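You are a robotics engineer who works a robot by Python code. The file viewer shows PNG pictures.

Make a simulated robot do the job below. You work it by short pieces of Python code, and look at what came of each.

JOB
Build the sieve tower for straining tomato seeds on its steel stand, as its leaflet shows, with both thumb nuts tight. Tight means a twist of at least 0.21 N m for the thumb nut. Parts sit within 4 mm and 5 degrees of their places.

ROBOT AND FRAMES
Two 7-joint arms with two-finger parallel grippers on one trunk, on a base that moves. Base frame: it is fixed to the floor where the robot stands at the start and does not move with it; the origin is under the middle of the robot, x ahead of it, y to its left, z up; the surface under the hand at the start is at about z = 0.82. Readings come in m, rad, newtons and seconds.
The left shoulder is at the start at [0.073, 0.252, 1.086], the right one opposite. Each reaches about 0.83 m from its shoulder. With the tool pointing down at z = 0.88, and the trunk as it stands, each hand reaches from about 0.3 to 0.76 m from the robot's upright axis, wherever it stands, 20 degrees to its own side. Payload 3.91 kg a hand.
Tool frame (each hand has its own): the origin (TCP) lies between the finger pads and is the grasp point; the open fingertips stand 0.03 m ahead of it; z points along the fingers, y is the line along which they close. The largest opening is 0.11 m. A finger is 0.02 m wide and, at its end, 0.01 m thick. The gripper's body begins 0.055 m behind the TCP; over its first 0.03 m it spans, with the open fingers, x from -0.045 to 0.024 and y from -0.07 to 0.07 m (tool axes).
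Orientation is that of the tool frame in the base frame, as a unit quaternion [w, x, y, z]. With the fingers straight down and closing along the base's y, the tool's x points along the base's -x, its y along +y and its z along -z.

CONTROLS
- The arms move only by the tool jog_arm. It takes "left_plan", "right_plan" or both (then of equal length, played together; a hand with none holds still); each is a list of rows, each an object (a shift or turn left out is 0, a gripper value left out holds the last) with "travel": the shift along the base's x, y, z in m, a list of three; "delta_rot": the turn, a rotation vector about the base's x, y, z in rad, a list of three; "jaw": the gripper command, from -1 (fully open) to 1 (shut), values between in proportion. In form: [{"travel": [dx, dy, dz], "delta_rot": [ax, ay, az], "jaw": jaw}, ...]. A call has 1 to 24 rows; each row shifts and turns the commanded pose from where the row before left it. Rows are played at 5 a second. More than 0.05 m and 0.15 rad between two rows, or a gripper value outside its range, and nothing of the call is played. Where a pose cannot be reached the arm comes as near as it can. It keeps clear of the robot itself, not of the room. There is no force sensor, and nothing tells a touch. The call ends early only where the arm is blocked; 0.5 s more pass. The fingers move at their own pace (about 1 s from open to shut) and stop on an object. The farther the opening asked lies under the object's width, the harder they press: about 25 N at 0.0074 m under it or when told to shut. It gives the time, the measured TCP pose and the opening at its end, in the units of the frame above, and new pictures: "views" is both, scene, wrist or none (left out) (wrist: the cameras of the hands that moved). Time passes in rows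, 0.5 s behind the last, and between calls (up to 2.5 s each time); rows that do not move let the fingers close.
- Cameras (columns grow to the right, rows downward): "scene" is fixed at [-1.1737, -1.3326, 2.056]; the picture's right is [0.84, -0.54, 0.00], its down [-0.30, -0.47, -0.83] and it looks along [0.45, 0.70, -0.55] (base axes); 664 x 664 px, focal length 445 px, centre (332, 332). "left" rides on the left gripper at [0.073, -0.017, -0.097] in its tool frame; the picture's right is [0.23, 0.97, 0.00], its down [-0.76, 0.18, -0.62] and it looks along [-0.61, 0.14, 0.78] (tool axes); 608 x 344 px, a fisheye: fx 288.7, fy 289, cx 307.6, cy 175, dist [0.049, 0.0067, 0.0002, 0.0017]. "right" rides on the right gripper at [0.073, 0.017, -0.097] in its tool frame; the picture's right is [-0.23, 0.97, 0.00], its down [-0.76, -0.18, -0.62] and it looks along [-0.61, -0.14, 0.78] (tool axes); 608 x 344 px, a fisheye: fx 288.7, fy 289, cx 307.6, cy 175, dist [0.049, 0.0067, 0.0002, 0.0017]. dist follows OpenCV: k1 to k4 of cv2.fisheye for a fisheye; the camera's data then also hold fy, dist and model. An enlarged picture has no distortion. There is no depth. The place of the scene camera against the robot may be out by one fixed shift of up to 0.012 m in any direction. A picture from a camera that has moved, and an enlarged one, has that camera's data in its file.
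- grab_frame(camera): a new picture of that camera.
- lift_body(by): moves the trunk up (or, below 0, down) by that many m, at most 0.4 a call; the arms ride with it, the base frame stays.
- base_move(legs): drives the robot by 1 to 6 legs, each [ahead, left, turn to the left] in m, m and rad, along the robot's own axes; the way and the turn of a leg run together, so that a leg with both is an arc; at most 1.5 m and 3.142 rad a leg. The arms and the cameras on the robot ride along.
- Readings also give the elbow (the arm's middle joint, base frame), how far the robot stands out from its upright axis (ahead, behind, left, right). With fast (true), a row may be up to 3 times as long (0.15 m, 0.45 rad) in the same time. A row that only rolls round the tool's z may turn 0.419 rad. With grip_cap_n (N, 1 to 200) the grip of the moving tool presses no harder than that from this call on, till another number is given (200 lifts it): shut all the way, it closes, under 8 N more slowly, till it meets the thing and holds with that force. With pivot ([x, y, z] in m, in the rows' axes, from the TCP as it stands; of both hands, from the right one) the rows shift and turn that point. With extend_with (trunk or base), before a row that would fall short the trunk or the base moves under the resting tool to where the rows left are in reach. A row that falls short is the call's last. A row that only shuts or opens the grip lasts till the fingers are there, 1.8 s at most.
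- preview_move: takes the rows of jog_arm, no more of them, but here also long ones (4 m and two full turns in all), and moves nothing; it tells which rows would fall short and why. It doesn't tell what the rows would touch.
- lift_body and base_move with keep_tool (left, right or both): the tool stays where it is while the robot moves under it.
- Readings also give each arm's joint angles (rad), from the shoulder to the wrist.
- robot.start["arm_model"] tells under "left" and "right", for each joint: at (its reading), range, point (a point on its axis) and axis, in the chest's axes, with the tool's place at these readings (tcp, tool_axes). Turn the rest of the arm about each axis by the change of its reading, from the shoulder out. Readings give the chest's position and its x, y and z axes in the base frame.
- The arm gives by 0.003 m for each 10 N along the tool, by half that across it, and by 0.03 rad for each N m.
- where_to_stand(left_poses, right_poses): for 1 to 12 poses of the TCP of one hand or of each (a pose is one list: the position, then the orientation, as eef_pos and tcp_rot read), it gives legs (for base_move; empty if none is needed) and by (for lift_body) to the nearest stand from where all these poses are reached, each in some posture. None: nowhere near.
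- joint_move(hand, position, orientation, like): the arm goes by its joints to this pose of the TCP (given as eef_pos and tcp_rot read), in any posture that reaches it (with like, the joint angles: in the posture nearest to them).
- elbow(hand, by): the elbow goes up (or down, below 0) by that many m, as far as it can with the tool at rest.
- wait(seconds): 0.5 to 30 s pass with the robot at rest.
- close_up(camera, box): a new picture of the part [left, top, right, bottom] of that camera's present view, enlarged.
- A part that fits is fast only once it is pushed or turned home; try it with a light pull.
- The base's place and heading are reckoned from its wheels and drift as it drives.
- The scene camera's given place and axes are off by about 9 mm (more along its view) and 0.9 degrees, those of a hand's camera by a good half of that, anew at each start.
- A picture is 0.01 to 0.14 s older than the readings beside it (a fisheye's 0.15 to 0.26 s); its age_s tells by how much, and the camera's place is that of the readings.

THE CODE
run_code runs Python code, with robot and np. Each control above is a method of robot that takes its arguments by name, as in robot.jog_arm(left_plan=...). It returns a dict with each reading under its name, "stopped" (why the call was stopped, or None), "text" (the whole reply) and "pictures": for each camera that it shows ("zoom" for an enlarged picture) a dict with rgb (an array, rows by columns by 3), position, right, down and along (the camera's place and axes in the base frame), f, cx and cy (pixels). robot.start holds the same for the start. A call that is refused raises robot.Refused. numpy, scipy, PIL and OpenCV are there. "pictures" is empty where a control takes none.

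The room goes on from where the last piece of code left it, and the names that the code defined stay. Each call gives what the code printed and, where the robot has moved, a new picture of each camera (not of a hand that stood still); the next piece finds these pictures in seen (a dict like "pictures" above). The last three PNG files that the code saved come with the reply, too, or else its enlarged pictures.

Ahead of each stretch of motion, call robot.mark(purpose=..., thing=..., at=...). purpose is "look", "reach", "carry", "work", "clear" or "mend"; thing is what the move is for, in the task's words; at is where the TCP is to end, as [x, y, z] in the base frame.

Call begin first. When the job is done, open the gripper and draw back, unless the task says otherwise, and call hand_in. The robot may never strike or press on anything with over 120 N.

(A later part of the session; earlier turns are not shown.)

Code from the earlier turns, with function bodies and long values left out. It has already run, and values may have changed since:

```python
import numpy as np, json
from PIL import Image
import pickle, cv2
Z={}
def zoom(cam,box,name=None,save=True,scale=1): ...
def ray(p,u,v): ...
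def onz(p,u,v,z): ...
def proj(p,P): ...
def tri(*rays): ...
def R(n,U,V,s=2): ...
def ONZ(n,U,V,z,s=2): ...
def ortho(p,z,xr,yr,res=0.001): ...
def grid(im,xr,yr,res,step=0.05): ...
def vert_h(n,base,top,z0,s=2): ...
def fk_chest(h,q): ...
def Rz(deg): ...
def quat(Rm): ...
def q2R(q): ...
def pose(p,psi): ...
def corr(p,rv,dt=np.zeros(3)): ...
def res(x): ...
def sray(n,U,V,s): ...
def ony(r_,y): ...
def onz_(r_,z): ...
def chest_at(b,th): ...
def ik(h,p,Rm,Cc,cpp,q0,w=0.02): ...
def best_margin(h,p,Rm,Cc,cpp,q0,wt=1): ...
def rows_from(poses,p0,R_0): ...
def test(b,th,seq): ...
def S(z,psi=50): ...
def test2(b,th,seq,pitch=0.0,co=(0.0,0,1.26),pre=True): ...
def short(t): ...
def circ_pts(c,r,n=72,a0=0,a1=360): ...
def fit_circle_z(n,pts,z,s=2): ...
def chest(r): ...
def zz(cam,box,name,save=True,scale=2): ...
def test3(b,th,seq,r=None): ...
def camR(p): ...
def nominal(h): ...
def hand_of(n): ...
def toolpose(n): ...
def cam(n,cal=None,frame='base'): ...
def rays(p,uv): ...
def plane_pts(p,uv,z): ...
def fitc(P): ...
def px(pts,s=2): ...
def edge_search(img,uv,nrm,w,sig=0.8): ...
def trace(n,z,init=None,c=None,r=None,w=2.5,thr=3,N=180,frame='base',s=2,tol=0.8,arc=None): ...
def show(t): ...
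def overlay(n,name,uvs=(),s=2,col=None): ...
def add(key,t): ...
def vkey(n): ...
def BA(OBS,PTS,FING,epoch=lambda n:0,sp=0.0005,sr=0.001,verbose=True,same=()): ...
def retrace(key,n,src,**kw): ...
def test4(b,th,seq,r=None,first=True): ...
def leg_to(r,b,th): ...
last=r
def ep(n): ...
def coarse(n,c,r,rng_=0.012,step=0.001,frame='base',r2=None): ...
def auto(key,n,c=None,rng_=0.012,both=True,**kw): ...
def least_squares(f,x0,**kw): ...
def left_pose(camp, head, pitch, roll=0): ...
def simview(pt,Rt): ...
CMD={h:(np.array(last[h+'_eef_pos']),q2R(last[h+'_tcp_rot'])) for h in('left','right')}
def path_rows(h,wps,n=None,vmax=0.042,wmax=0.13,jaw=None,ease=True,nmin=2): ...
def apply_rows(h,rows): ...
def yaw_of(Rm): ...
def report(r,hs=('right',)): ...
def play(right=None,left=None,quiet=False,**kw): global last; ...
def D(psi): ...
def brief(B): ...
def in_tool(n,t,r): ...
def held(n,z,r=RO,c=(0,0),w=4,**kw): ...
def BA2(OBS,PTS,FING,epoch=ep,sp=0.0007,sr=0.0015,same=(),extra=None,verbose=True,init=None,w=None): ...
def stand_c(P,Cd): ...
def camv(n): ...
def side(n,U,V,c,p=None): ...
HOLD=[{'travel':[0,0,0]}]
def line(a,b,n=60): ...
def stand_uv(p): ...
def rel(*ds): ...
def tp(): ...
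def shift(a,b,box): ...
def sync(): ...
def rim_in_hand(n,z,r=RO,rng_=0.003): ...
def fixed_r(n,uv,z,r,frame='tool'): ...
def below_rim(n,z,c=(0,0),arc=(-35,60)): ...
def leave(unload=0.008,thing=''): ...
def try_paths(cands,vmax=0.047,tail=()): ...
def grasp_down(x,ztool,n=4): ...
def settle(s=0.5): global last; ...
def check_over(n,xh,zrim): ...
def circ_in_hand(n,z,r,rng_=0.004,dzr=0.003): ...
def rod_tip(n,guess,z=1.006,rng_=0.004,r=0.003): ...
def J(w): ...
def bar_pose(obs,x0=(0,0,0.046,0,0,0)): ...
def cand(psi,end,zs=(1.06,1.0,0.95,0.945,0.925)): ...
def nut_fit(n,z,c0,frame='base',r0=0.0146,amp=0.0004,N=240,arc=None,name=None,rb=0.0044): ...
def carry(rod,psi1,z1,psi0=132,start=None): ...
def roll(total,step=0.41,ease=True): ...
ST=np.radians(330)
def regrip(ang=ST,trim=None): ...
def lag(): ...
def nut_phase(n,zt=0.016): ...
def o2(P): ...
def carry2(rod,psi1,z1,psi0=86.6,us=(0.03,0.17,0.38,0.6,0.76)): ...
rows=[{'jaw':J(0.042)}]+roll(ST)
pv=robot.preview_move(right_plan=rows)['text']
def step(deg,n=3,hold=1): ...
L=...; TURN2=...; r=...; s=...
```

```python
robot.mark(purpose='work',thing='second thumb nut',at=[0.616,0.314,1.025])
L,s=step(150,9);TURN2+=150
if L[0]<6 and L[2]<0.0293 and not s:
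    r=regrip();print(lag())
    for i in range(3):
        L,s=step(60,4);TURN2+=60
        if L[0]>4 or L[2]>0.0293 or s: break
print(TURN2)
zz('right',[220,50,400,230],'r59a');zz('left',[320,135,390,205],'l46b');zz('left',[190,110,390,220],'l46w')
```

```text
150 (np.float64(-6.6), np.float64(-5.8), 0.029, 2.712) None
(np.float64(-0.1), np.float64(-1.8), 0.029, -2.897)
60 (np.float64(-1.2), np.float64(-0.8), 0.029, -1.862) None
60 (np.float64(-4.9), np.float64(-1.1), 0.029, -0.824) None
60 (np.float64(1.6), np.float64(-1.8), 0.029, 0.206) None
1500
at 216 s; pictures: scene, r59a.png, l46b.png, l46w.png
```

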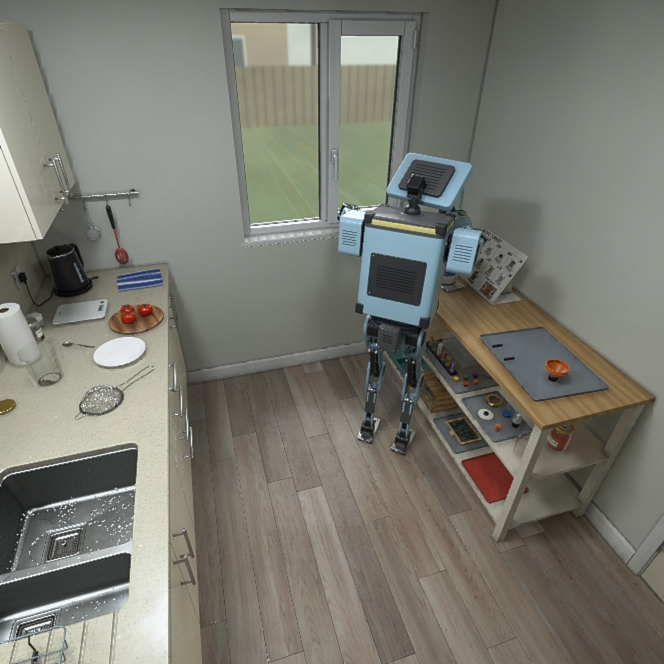

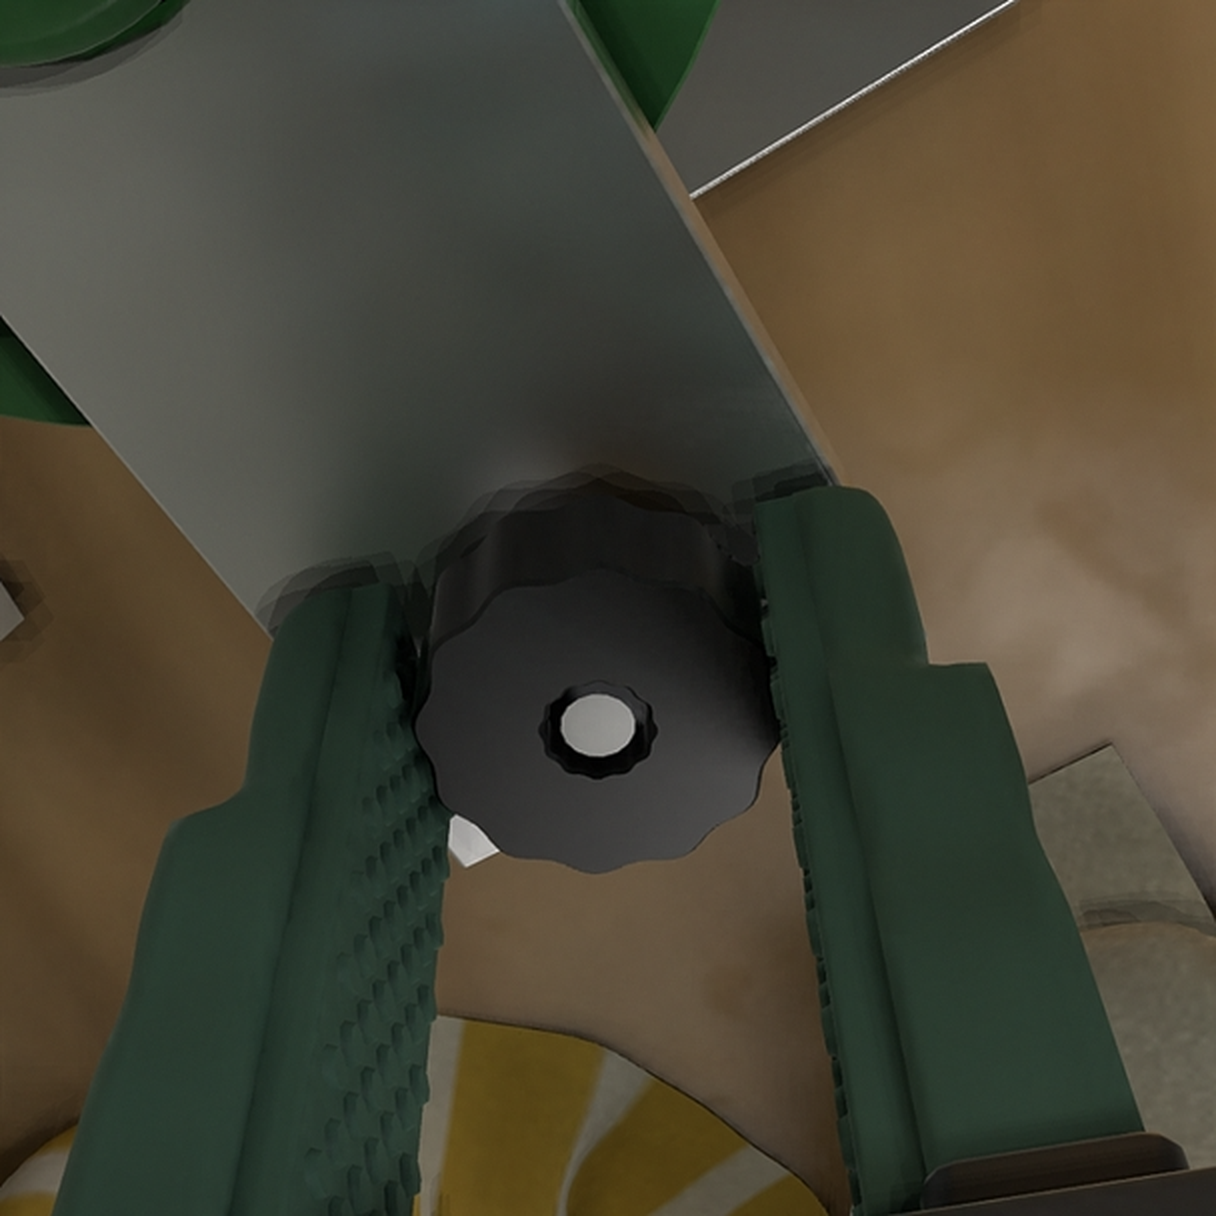

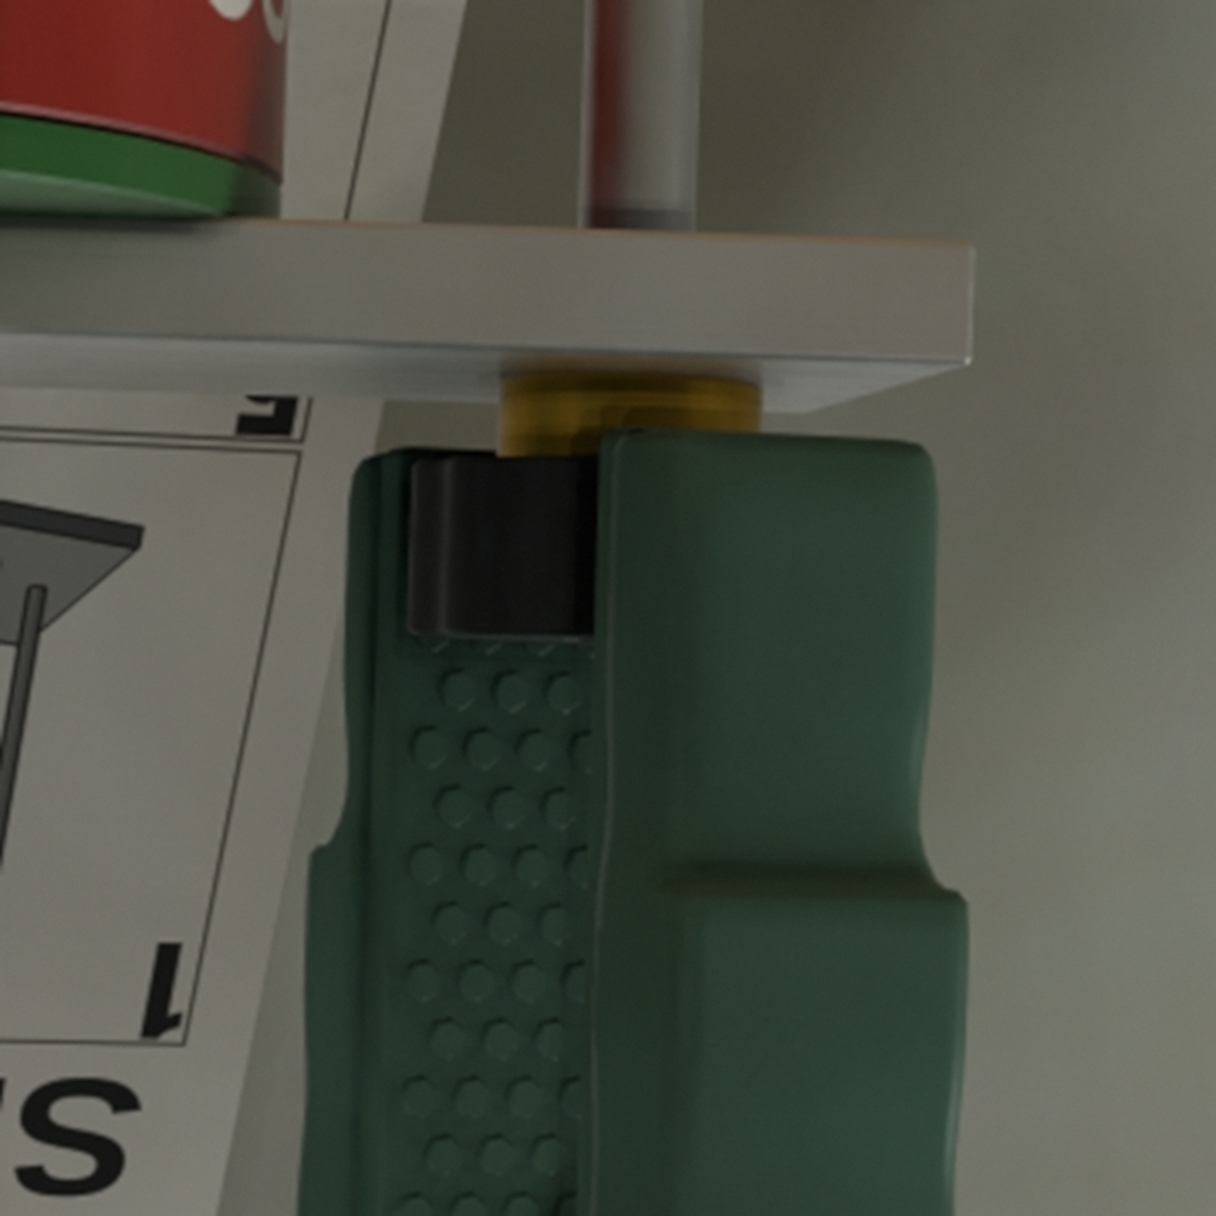

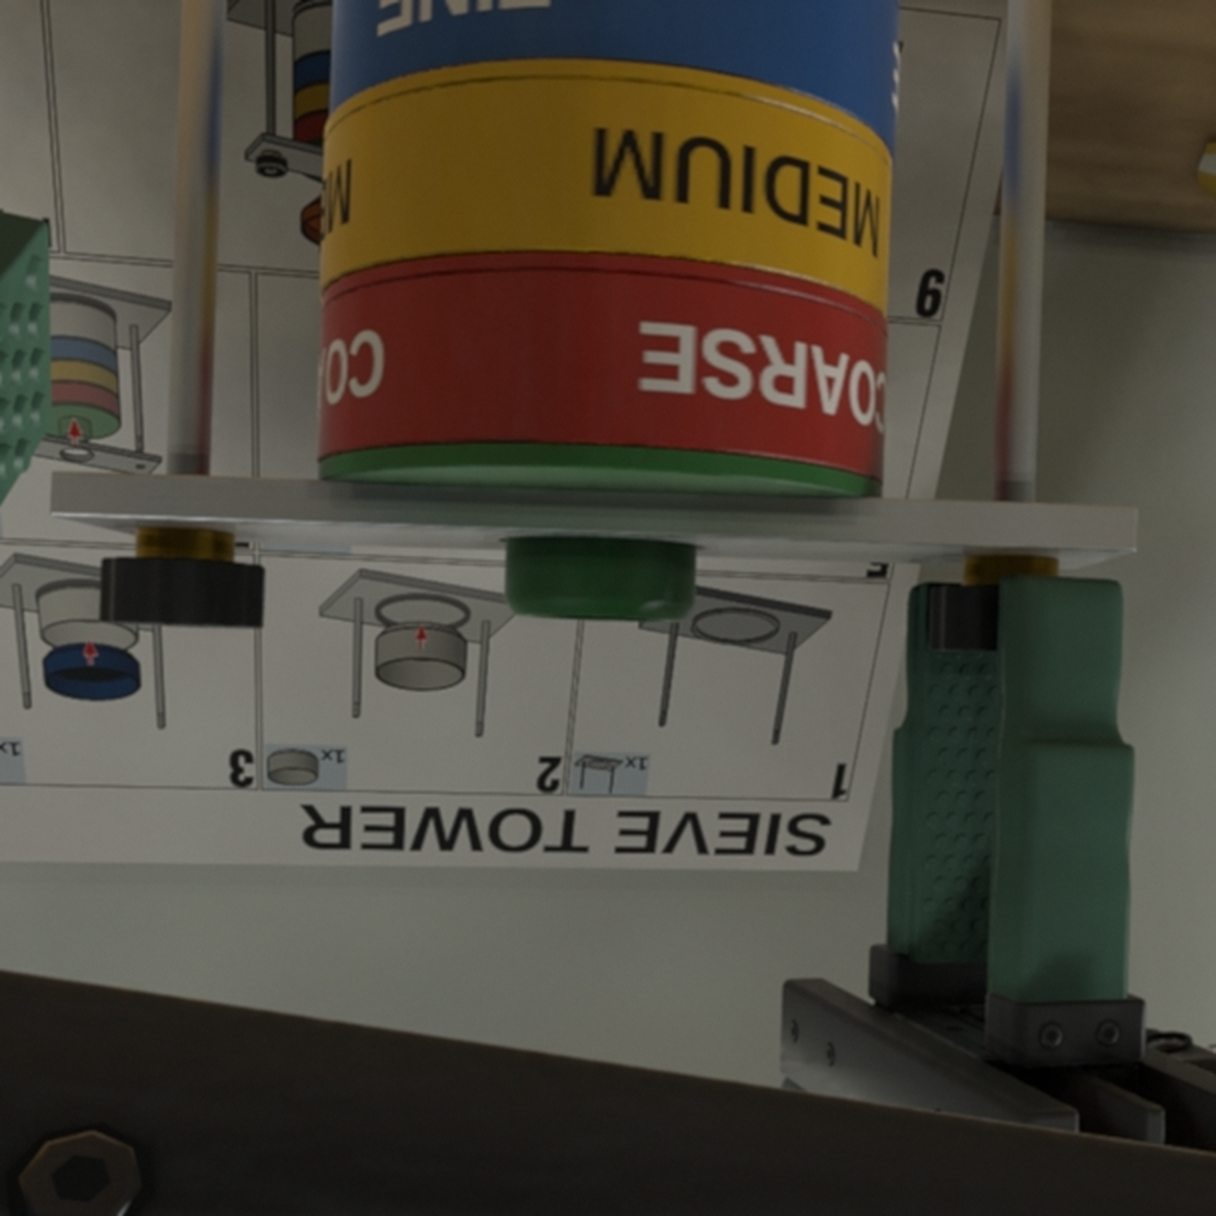

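```python
robot.mark(purpose='work',thing='second thumb nut',at=[0.616,0.314,1.025])
for i in range(3):
    L,s=step(50,4);TURN2+=50
    if L[0]>5 or L[2]>0.0293 or s: break
print(TURN2)
zz('right',[220,50,400,230],'r60a');zz('left',[320,135,390,205],'l47b');zz('left',[190,110,390,220],'l47w')
```

```text
50 (np.float64(-3.2), np.float64(-0.4), 0.0279, 1.04) None
50 (np.float64(-0.4), np.float64(-2.7), 0.0288, 1.883) None
50 (np.float64(4.7), np.float64(5.6), 0.0287, 2.707) None
1650
at 220 s; pictures: scene, right, r60a.png, l47b.png, l47w.png
```

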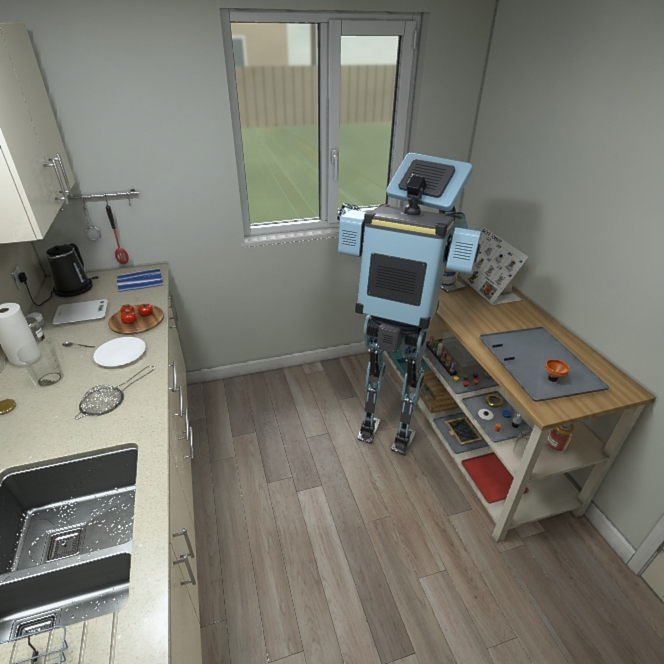

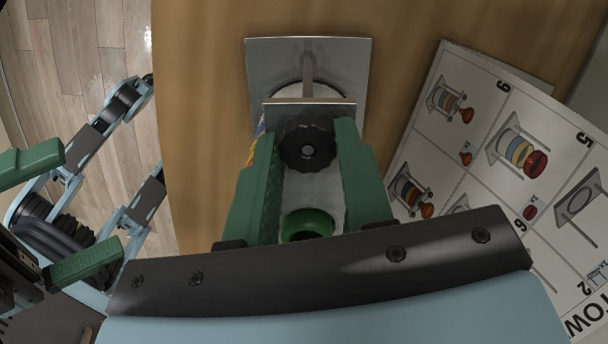

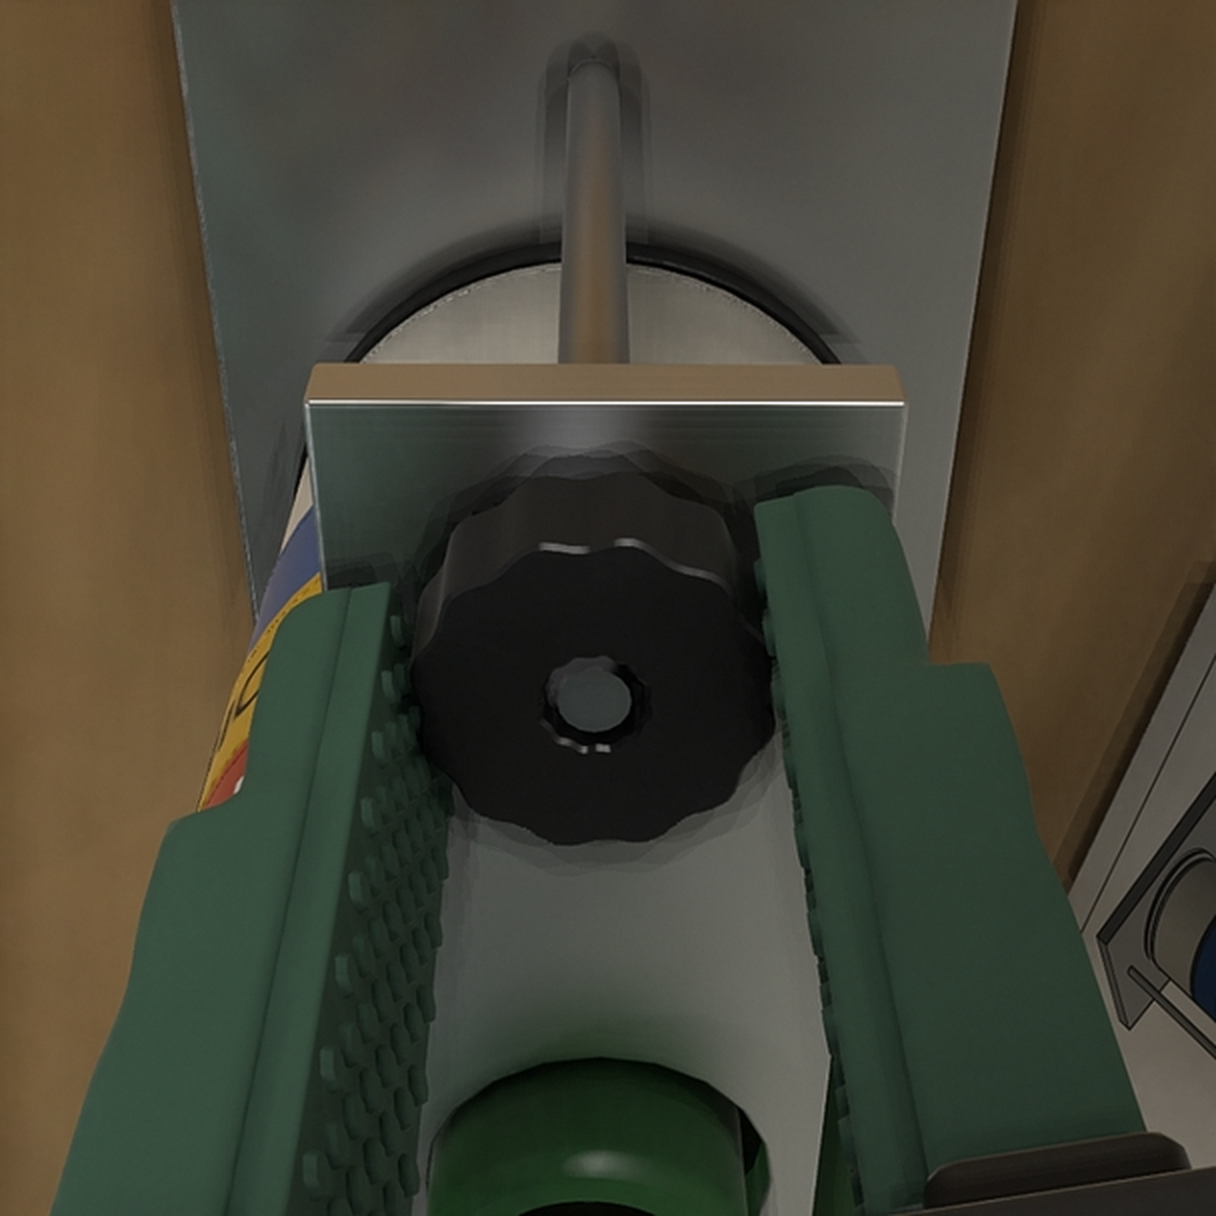

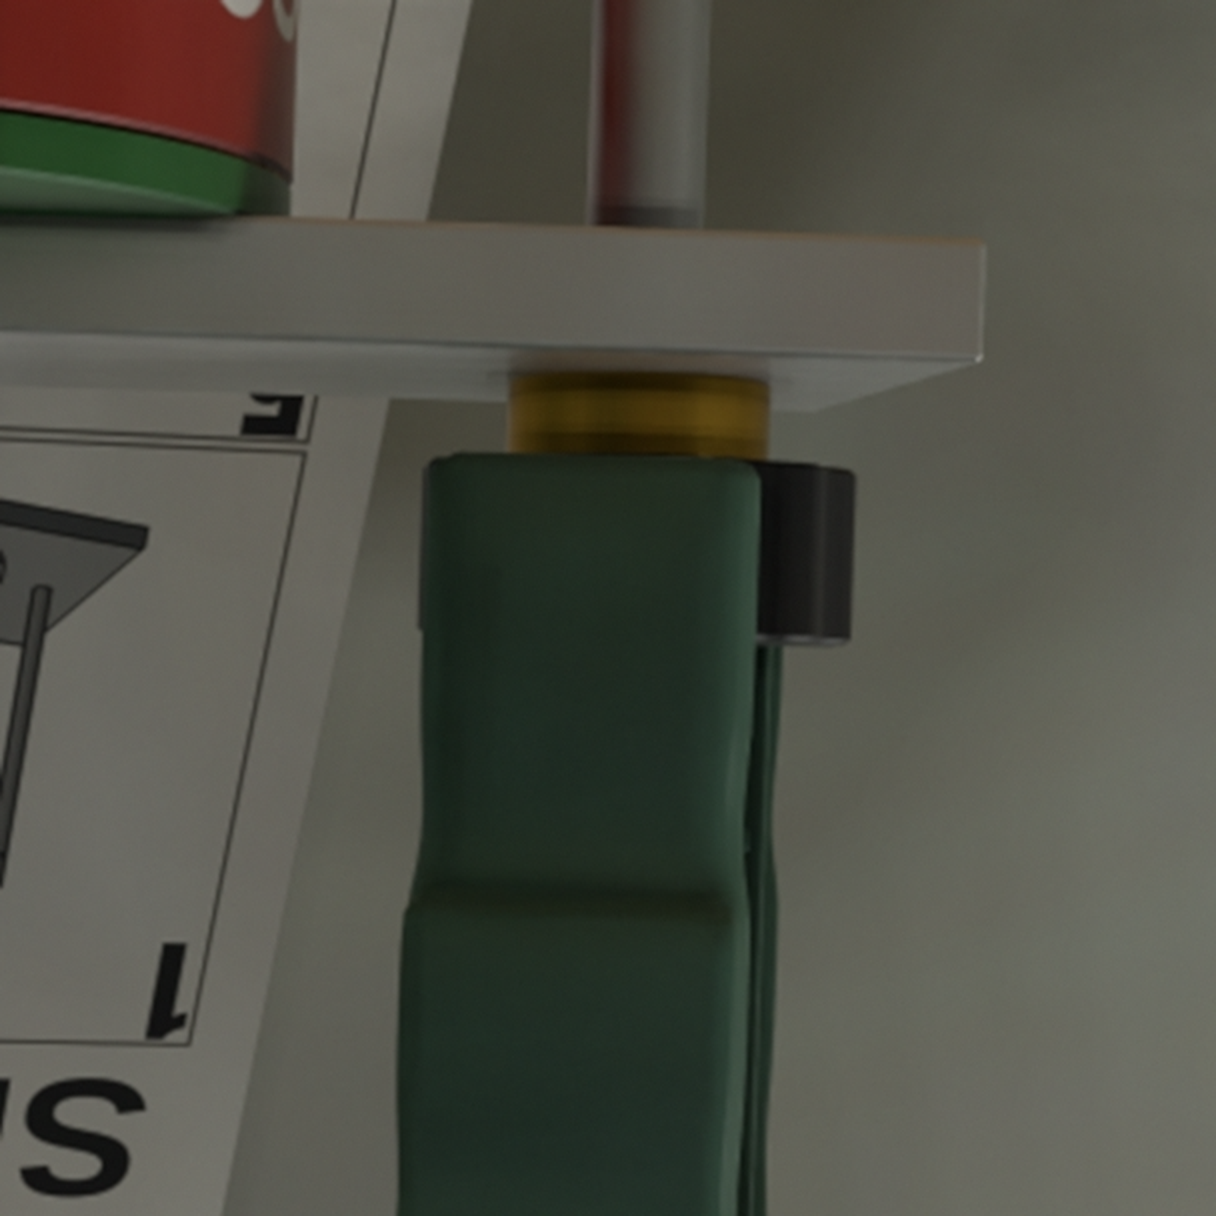

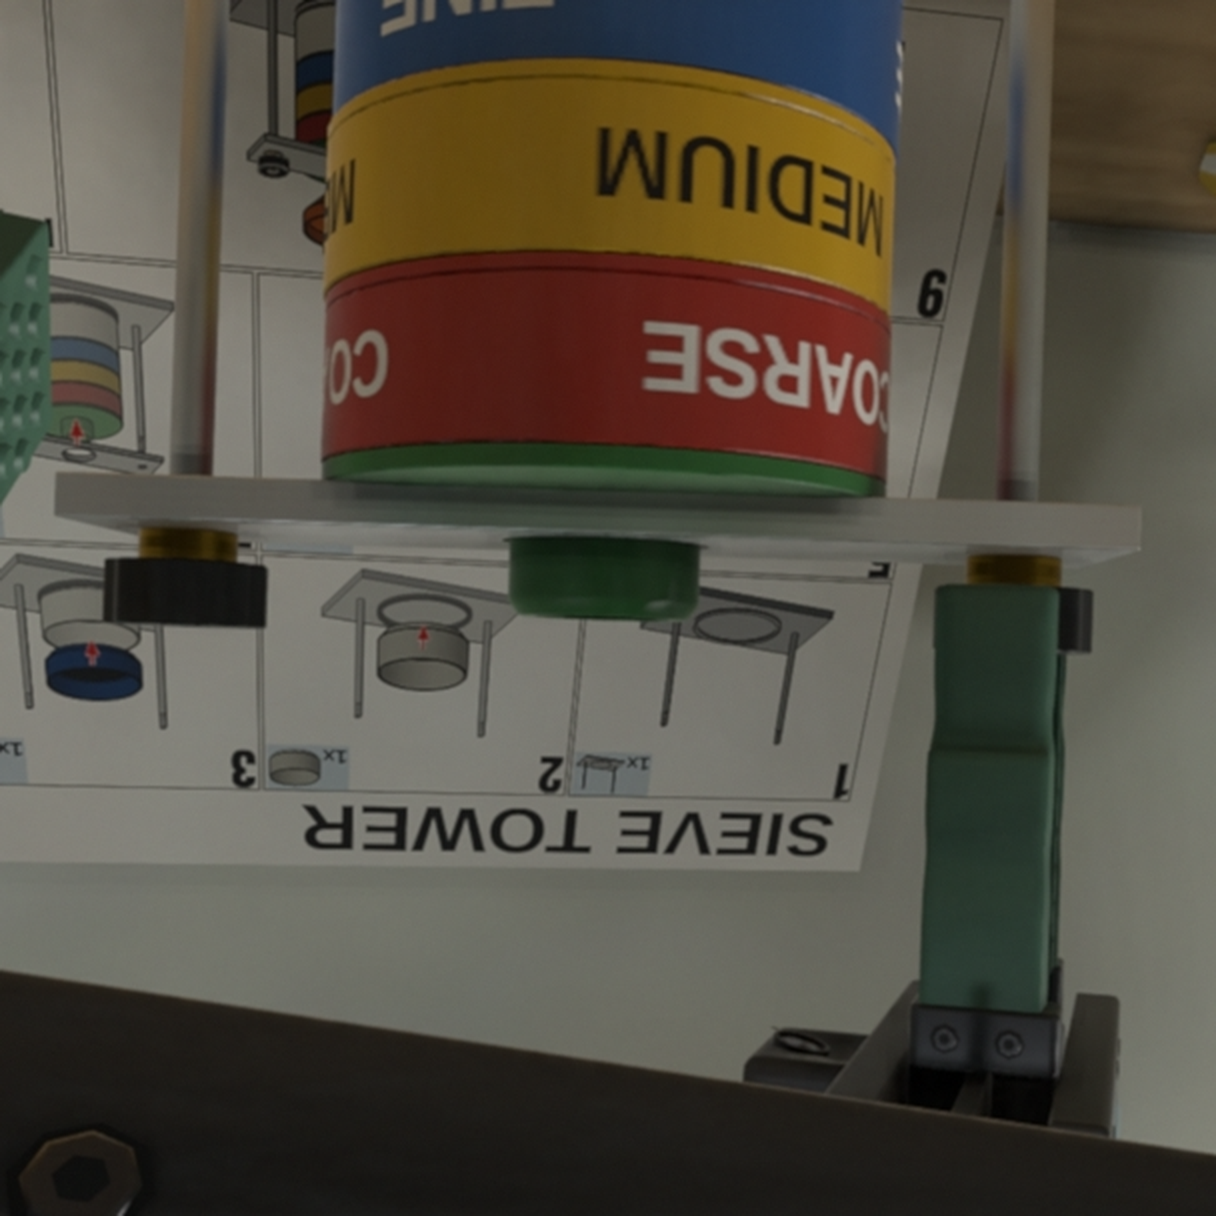

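```python
p0=CMD['right'][0].copy();y0=yaw_of(CMD['right'][1]);print(p0,y0)
tg=np.array([0.6008,0.1603,1.0265]);f=lambda u:D(y0+(74.9-y0)*u)
mid=lambda u,z:(p0[0]+(tg[0]-p0[0])*u,p0[1]+(tg[1]-p0[1])*u,z)
wps=[(mid(0,1.042),f(0.12)),(mid(0.12,1.051),f(0.24)),(mid(0.5,1.053),f(0.5)),(mid(0.92,1.051),f(0.76)),(mid(1,1.043),f(0.88)),(tg,f(1))]
rows=path_rows('right',wps,vmax=0.04,wmax=0.148);print(len(rows),max(np.linalg.norm(r_['delta_rot']) for r_ in rows))
pv=robot.preview_move(right_plan=rows)['text'];print(pv)
if pv.startswith('every'):
    robot.mark(purpose='reach',thing='first thumb nut',at=[float(v) for v in tg])
    r=play(right=[{'jaw':J(0.046)}]+rows+HOLD)
    zz('right',[220,50,400,230],'r61a');zz('left',[185,135,255,205],'l48b');zz('left',[190,110,390,220],'l48w')
    print(tp()[0])
```

```text
[0.6153 0.3149 1.027 ] -85.00000000000016
21 0.14348490868580685
every row is in reach
right t 224.7 pos [0.6019 0.1629 1.0271] yaw 74.8 d(mm) [1.1 2.6 0.6] drot(mrad) [-0. -3. -2.] w 0.0457 
   q [1.412, 0.623, -1.283, 1.663, 1.34, -1.703, 0.274] elbow [0.5728, -0.144, 1.1835] chest z 1.2606 stopped None
["right joints allow a turn about the tool's z of: [2.793, -3.316]"]
[0.6027 0.1621 1.0251]
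at 225 s; pictures: scene, right, r61a.png, l48b.png, l48w.png
```

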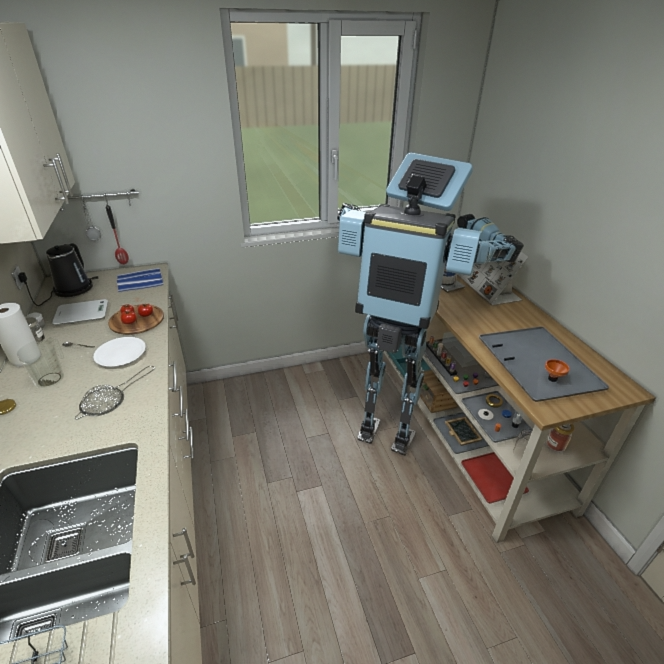

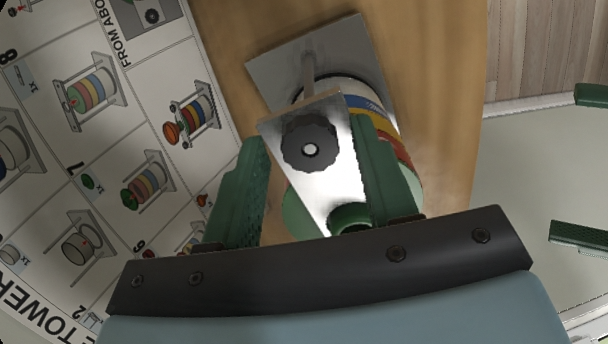

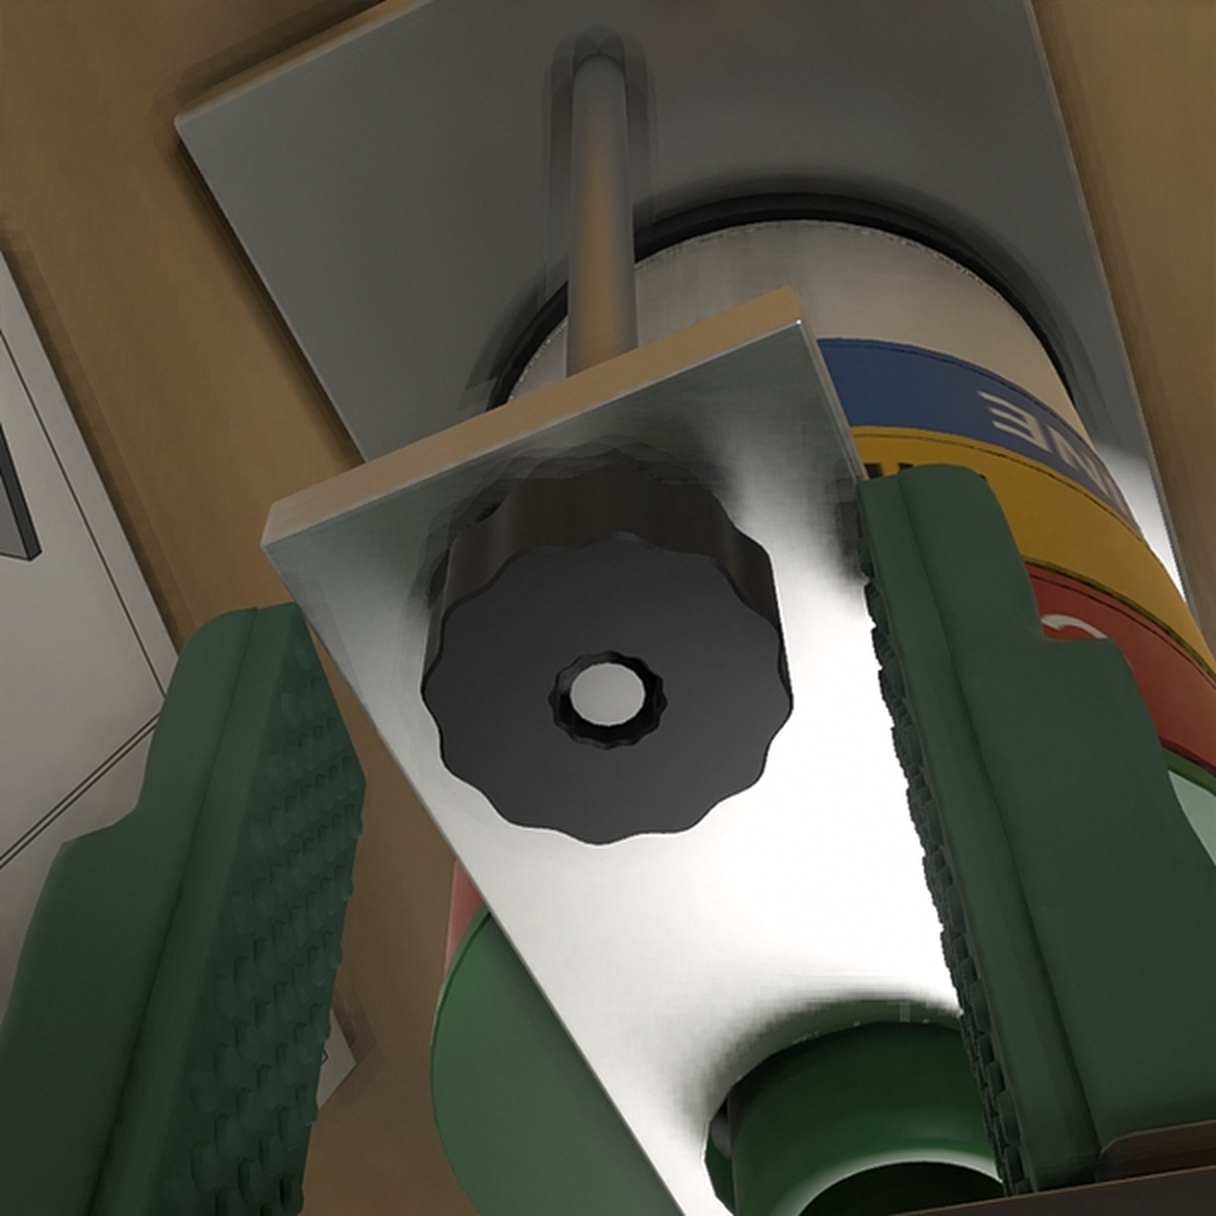

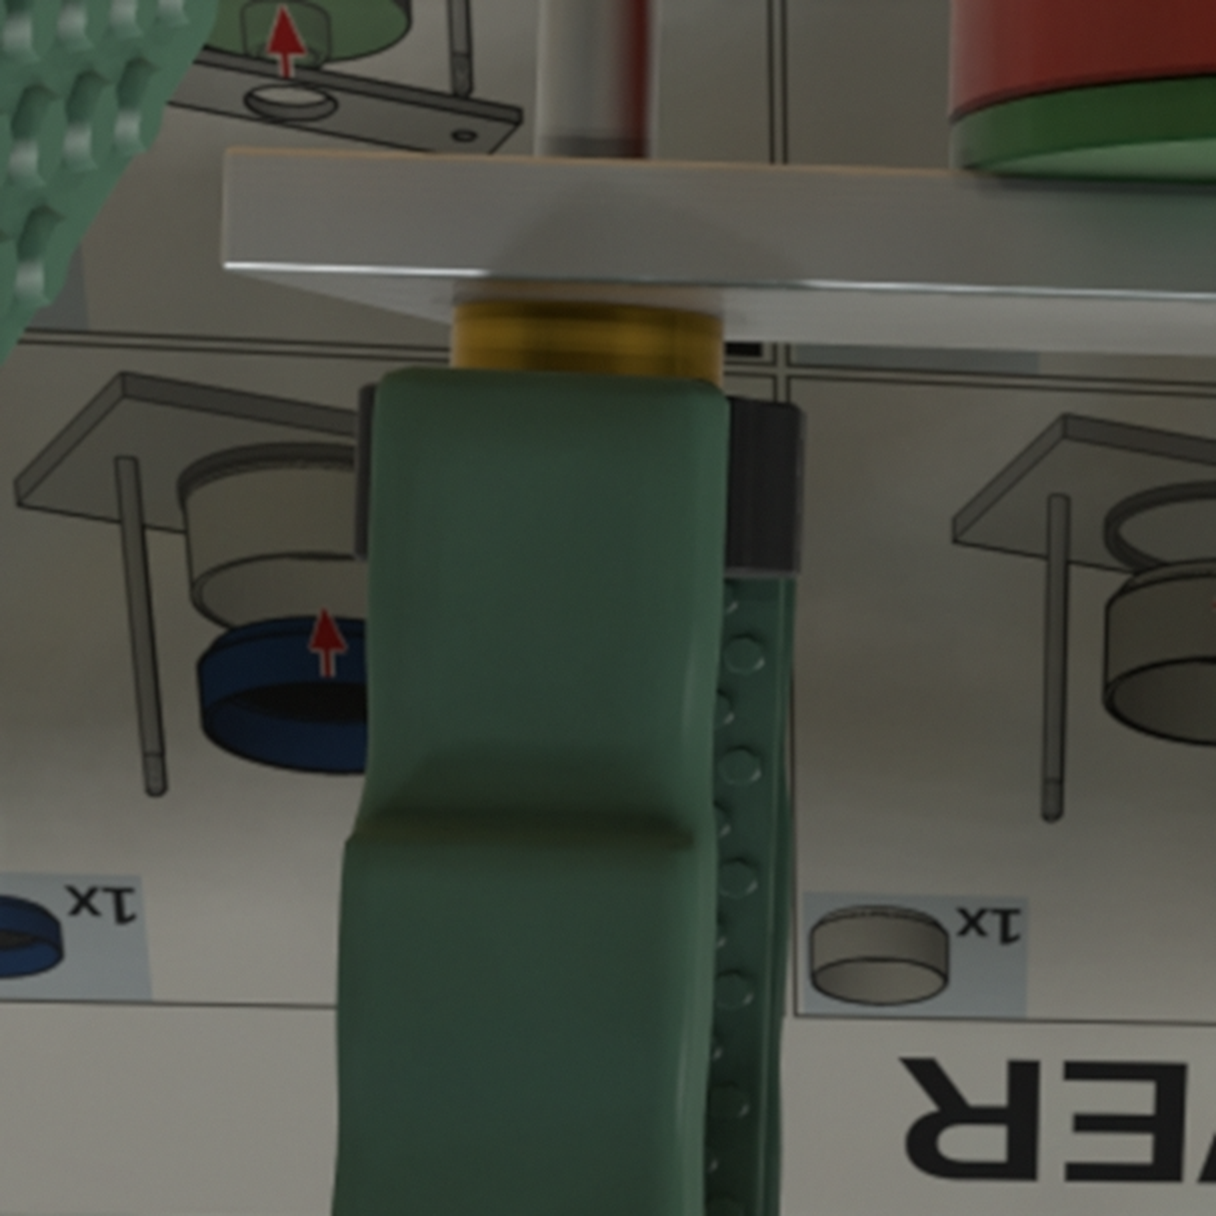

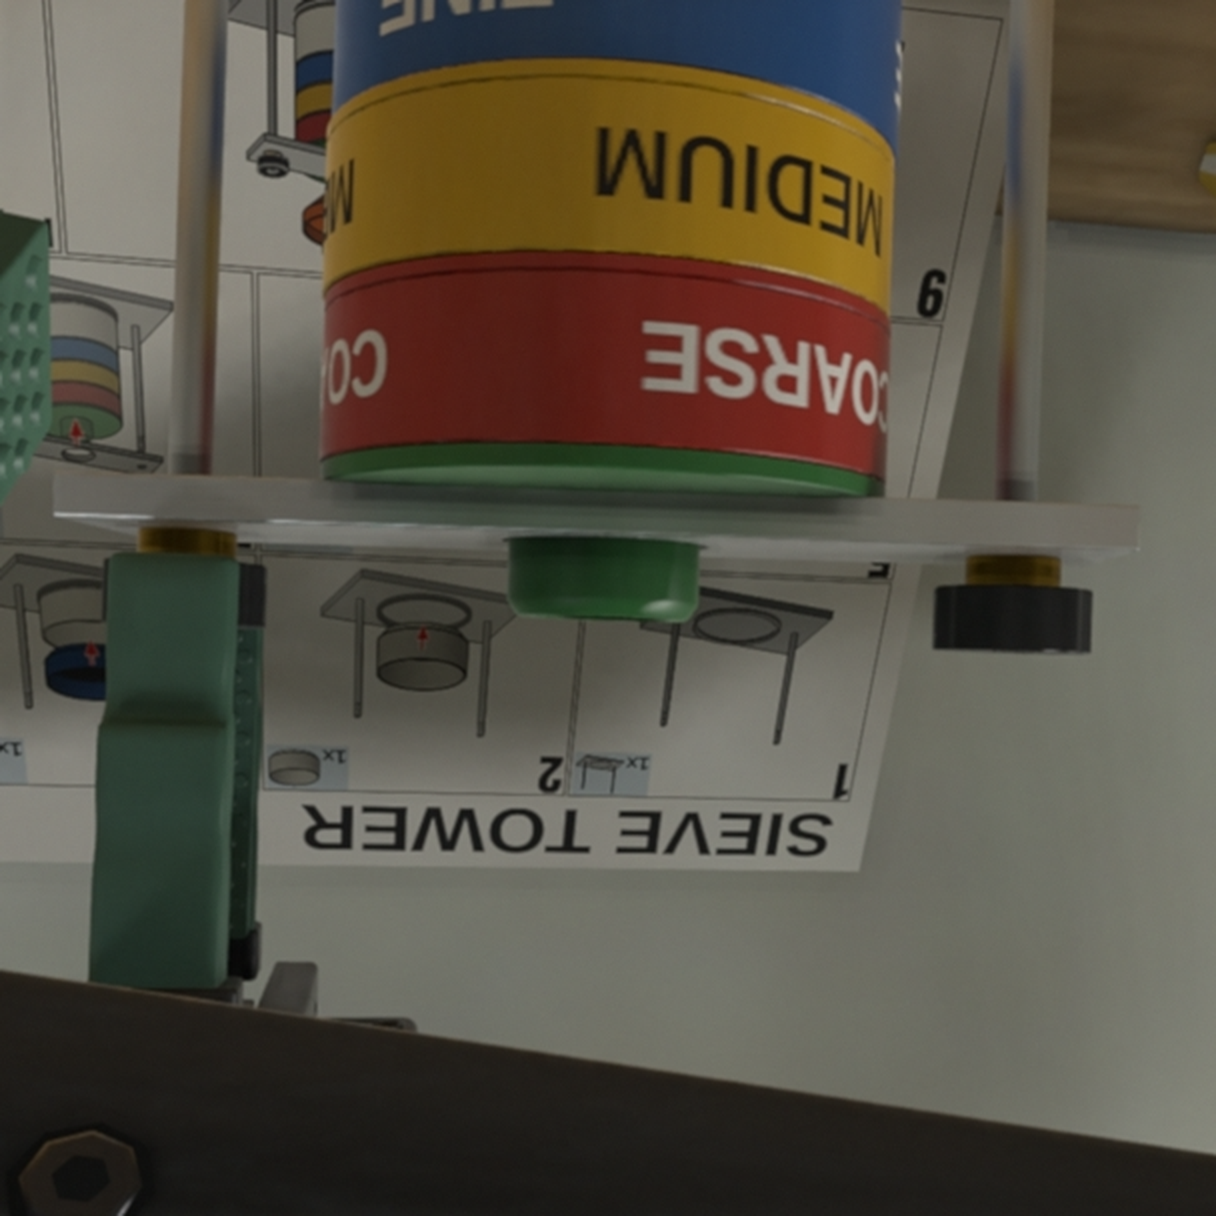

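```python
x=plane_pts(cam('r61a',frame='tool'),px([[608,699]]),0.0168)[0][0];print(x)
off=CMD['right'][1]@np.array([x[0],x[1],0])
robot.mark(purpose='work',thing='first thumb nut',at=[0.6005,0.160,1.025])
r=play(right=rel(off)+[{'jaw':1.0}]+HOLD,quiet=True);print(lag());zz('right',[220,50,400,230],'r62_0',save=False)
T1=0
for i,(d,n) in enumerate([(45,4),(20,3),(20,3),(20,3),(20,3)]):
    L,s=step(d,n);T1+=d;zz('right',[220,50,400,230],'r62_%d'%(i+1),save=False);k_=i+1
    if L[0]>8 or abs(L[2]-0.029)>0.00025 or s: break
print(T1)
ims=[cv2.resize(np.ascontiguousarray(Z['r62_%d'%j]['rgb'][240:460,190:410]),None,fx=2,fy=2,interpolation=cv2.INTER_CUBIC) for j in range(k_+1)]
ims=[np.clip((im.astype(float)/255)**0.6*255,0,255).astype(np.uint8) for im in ims]
while len(ims)%3: ims.append(ims[0]*0)
Image.fromarray(np.vstack([np.hstack(ims[j:j+3]) for j in range(0,len(ims),3)])).save('seq.png')
zz('left',[185,135,255,205],'l49b')
```

```text
[0.0026 0.0016 0.0168]
(np.float64(-3.1), np.float64(-2.6), 0.029, 0.283)
45 (np.float64(2.1), np.float64(2.4), 0.0284, 1.058) None
45
at 227 s; pictures: scene, right, seq.png, l49b.png
```

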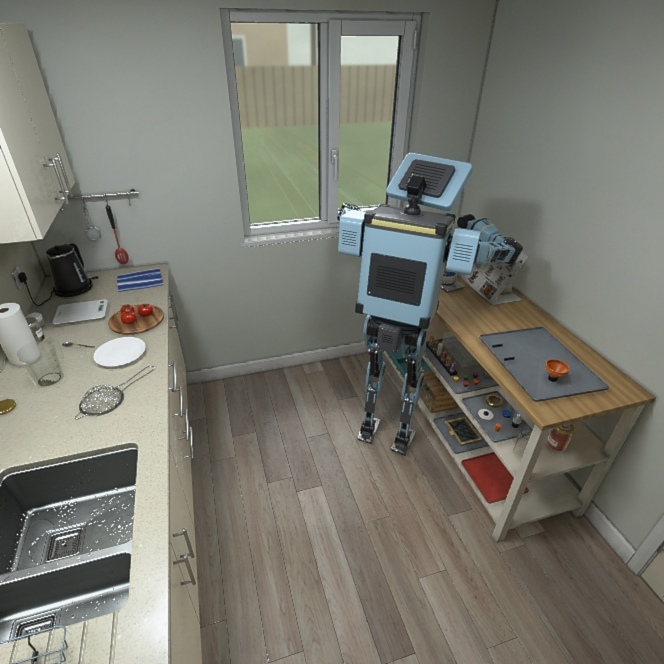

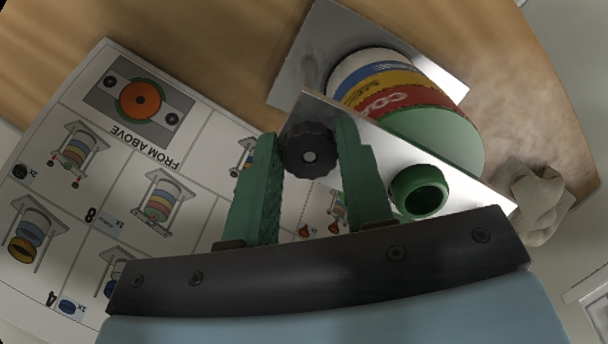

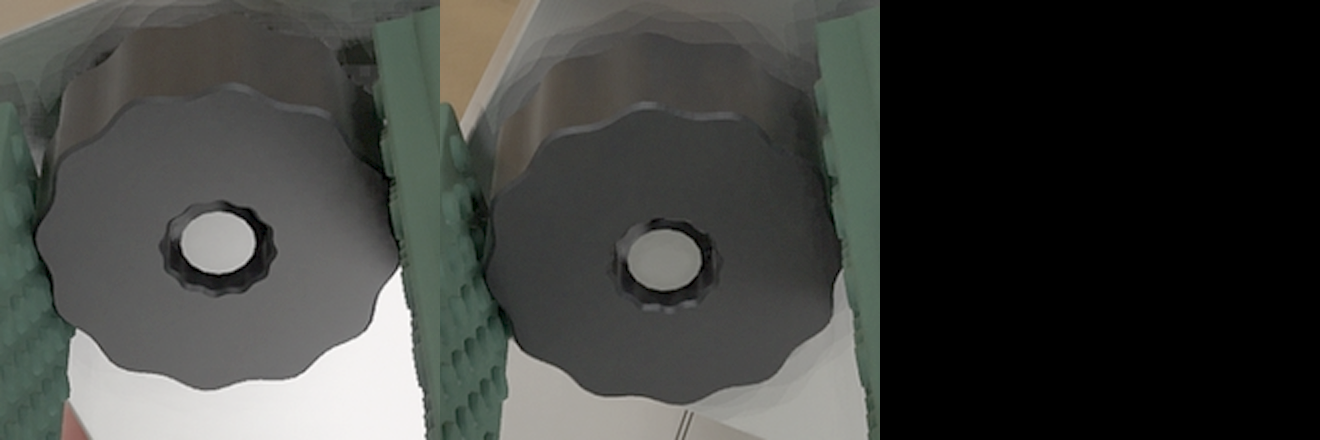

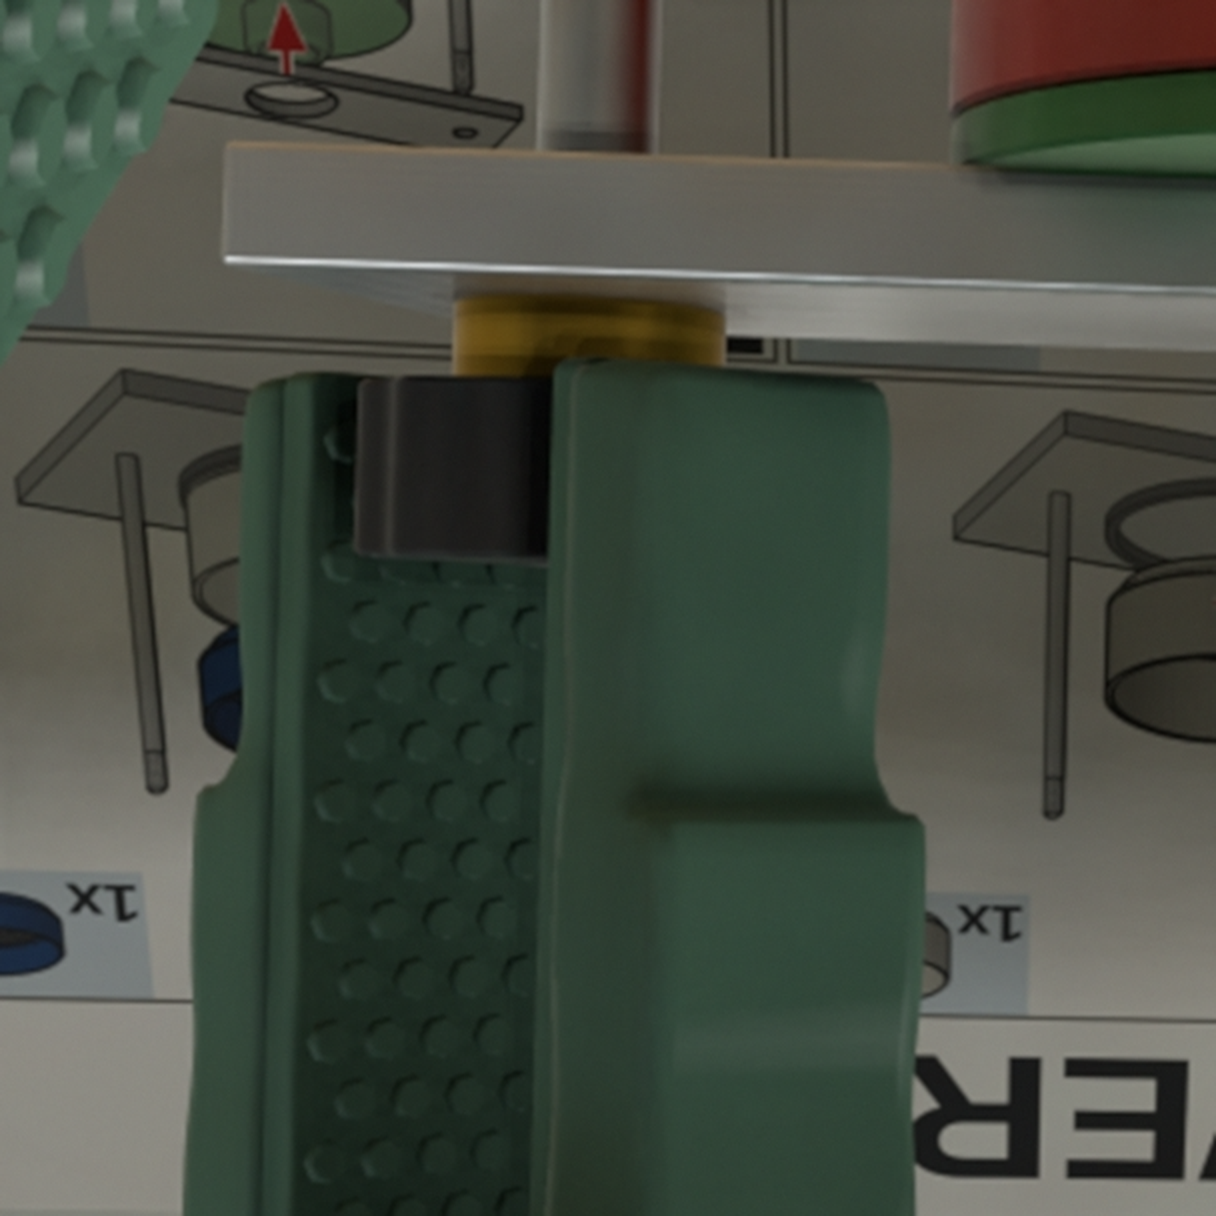

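```python
zz('right',[220,50,400,230],'r63_0',save=False)
L,s=step(49,4,hold=2)
zz('right',[220,50,400,230],'r63_1',save=False);zz('left',[185,135,255,205],'l50b')
def ortho_nut(n,c,z=1.0078):
    im=ortho(cam(n),z,(c[0]-0.022,c[0]+0.022),(c[1]-0.022,c[1]+0.022),0.0001)[:440,:440]
    return np.clip((im.astype(float)/255)**0.6*255,0,255).astype(np.uint8)
Image.fromarray(np.hstack([ortho_nut(n,(0.6005,0.1596)) for n in ('r62_0','r63_0','r63_1')])).save('seq.png')
report(last)
```

```text
49 (np.float64(3.7), np.float64(1.8), 0.0283, 1.899) None
right t 228.2 pos [0.5989 0.1618 1.0266] yaw -18.9 d(mm) [0.4 3.6 0.1] drot(mrad) [1. 8. 4.] w 0.0283 
   q [1.335, 0.606, -1.166, 1.676, 1.286, -1.777, 1.899] elbow [0.5723, -0.1412, 1.1618] chest z 1.2602 stopped None
["right joints allow a turn about the tool's z of: [1.222, -4.887]"]
at 228 s; pictures: scene, right, l50b.png, seq.png
```

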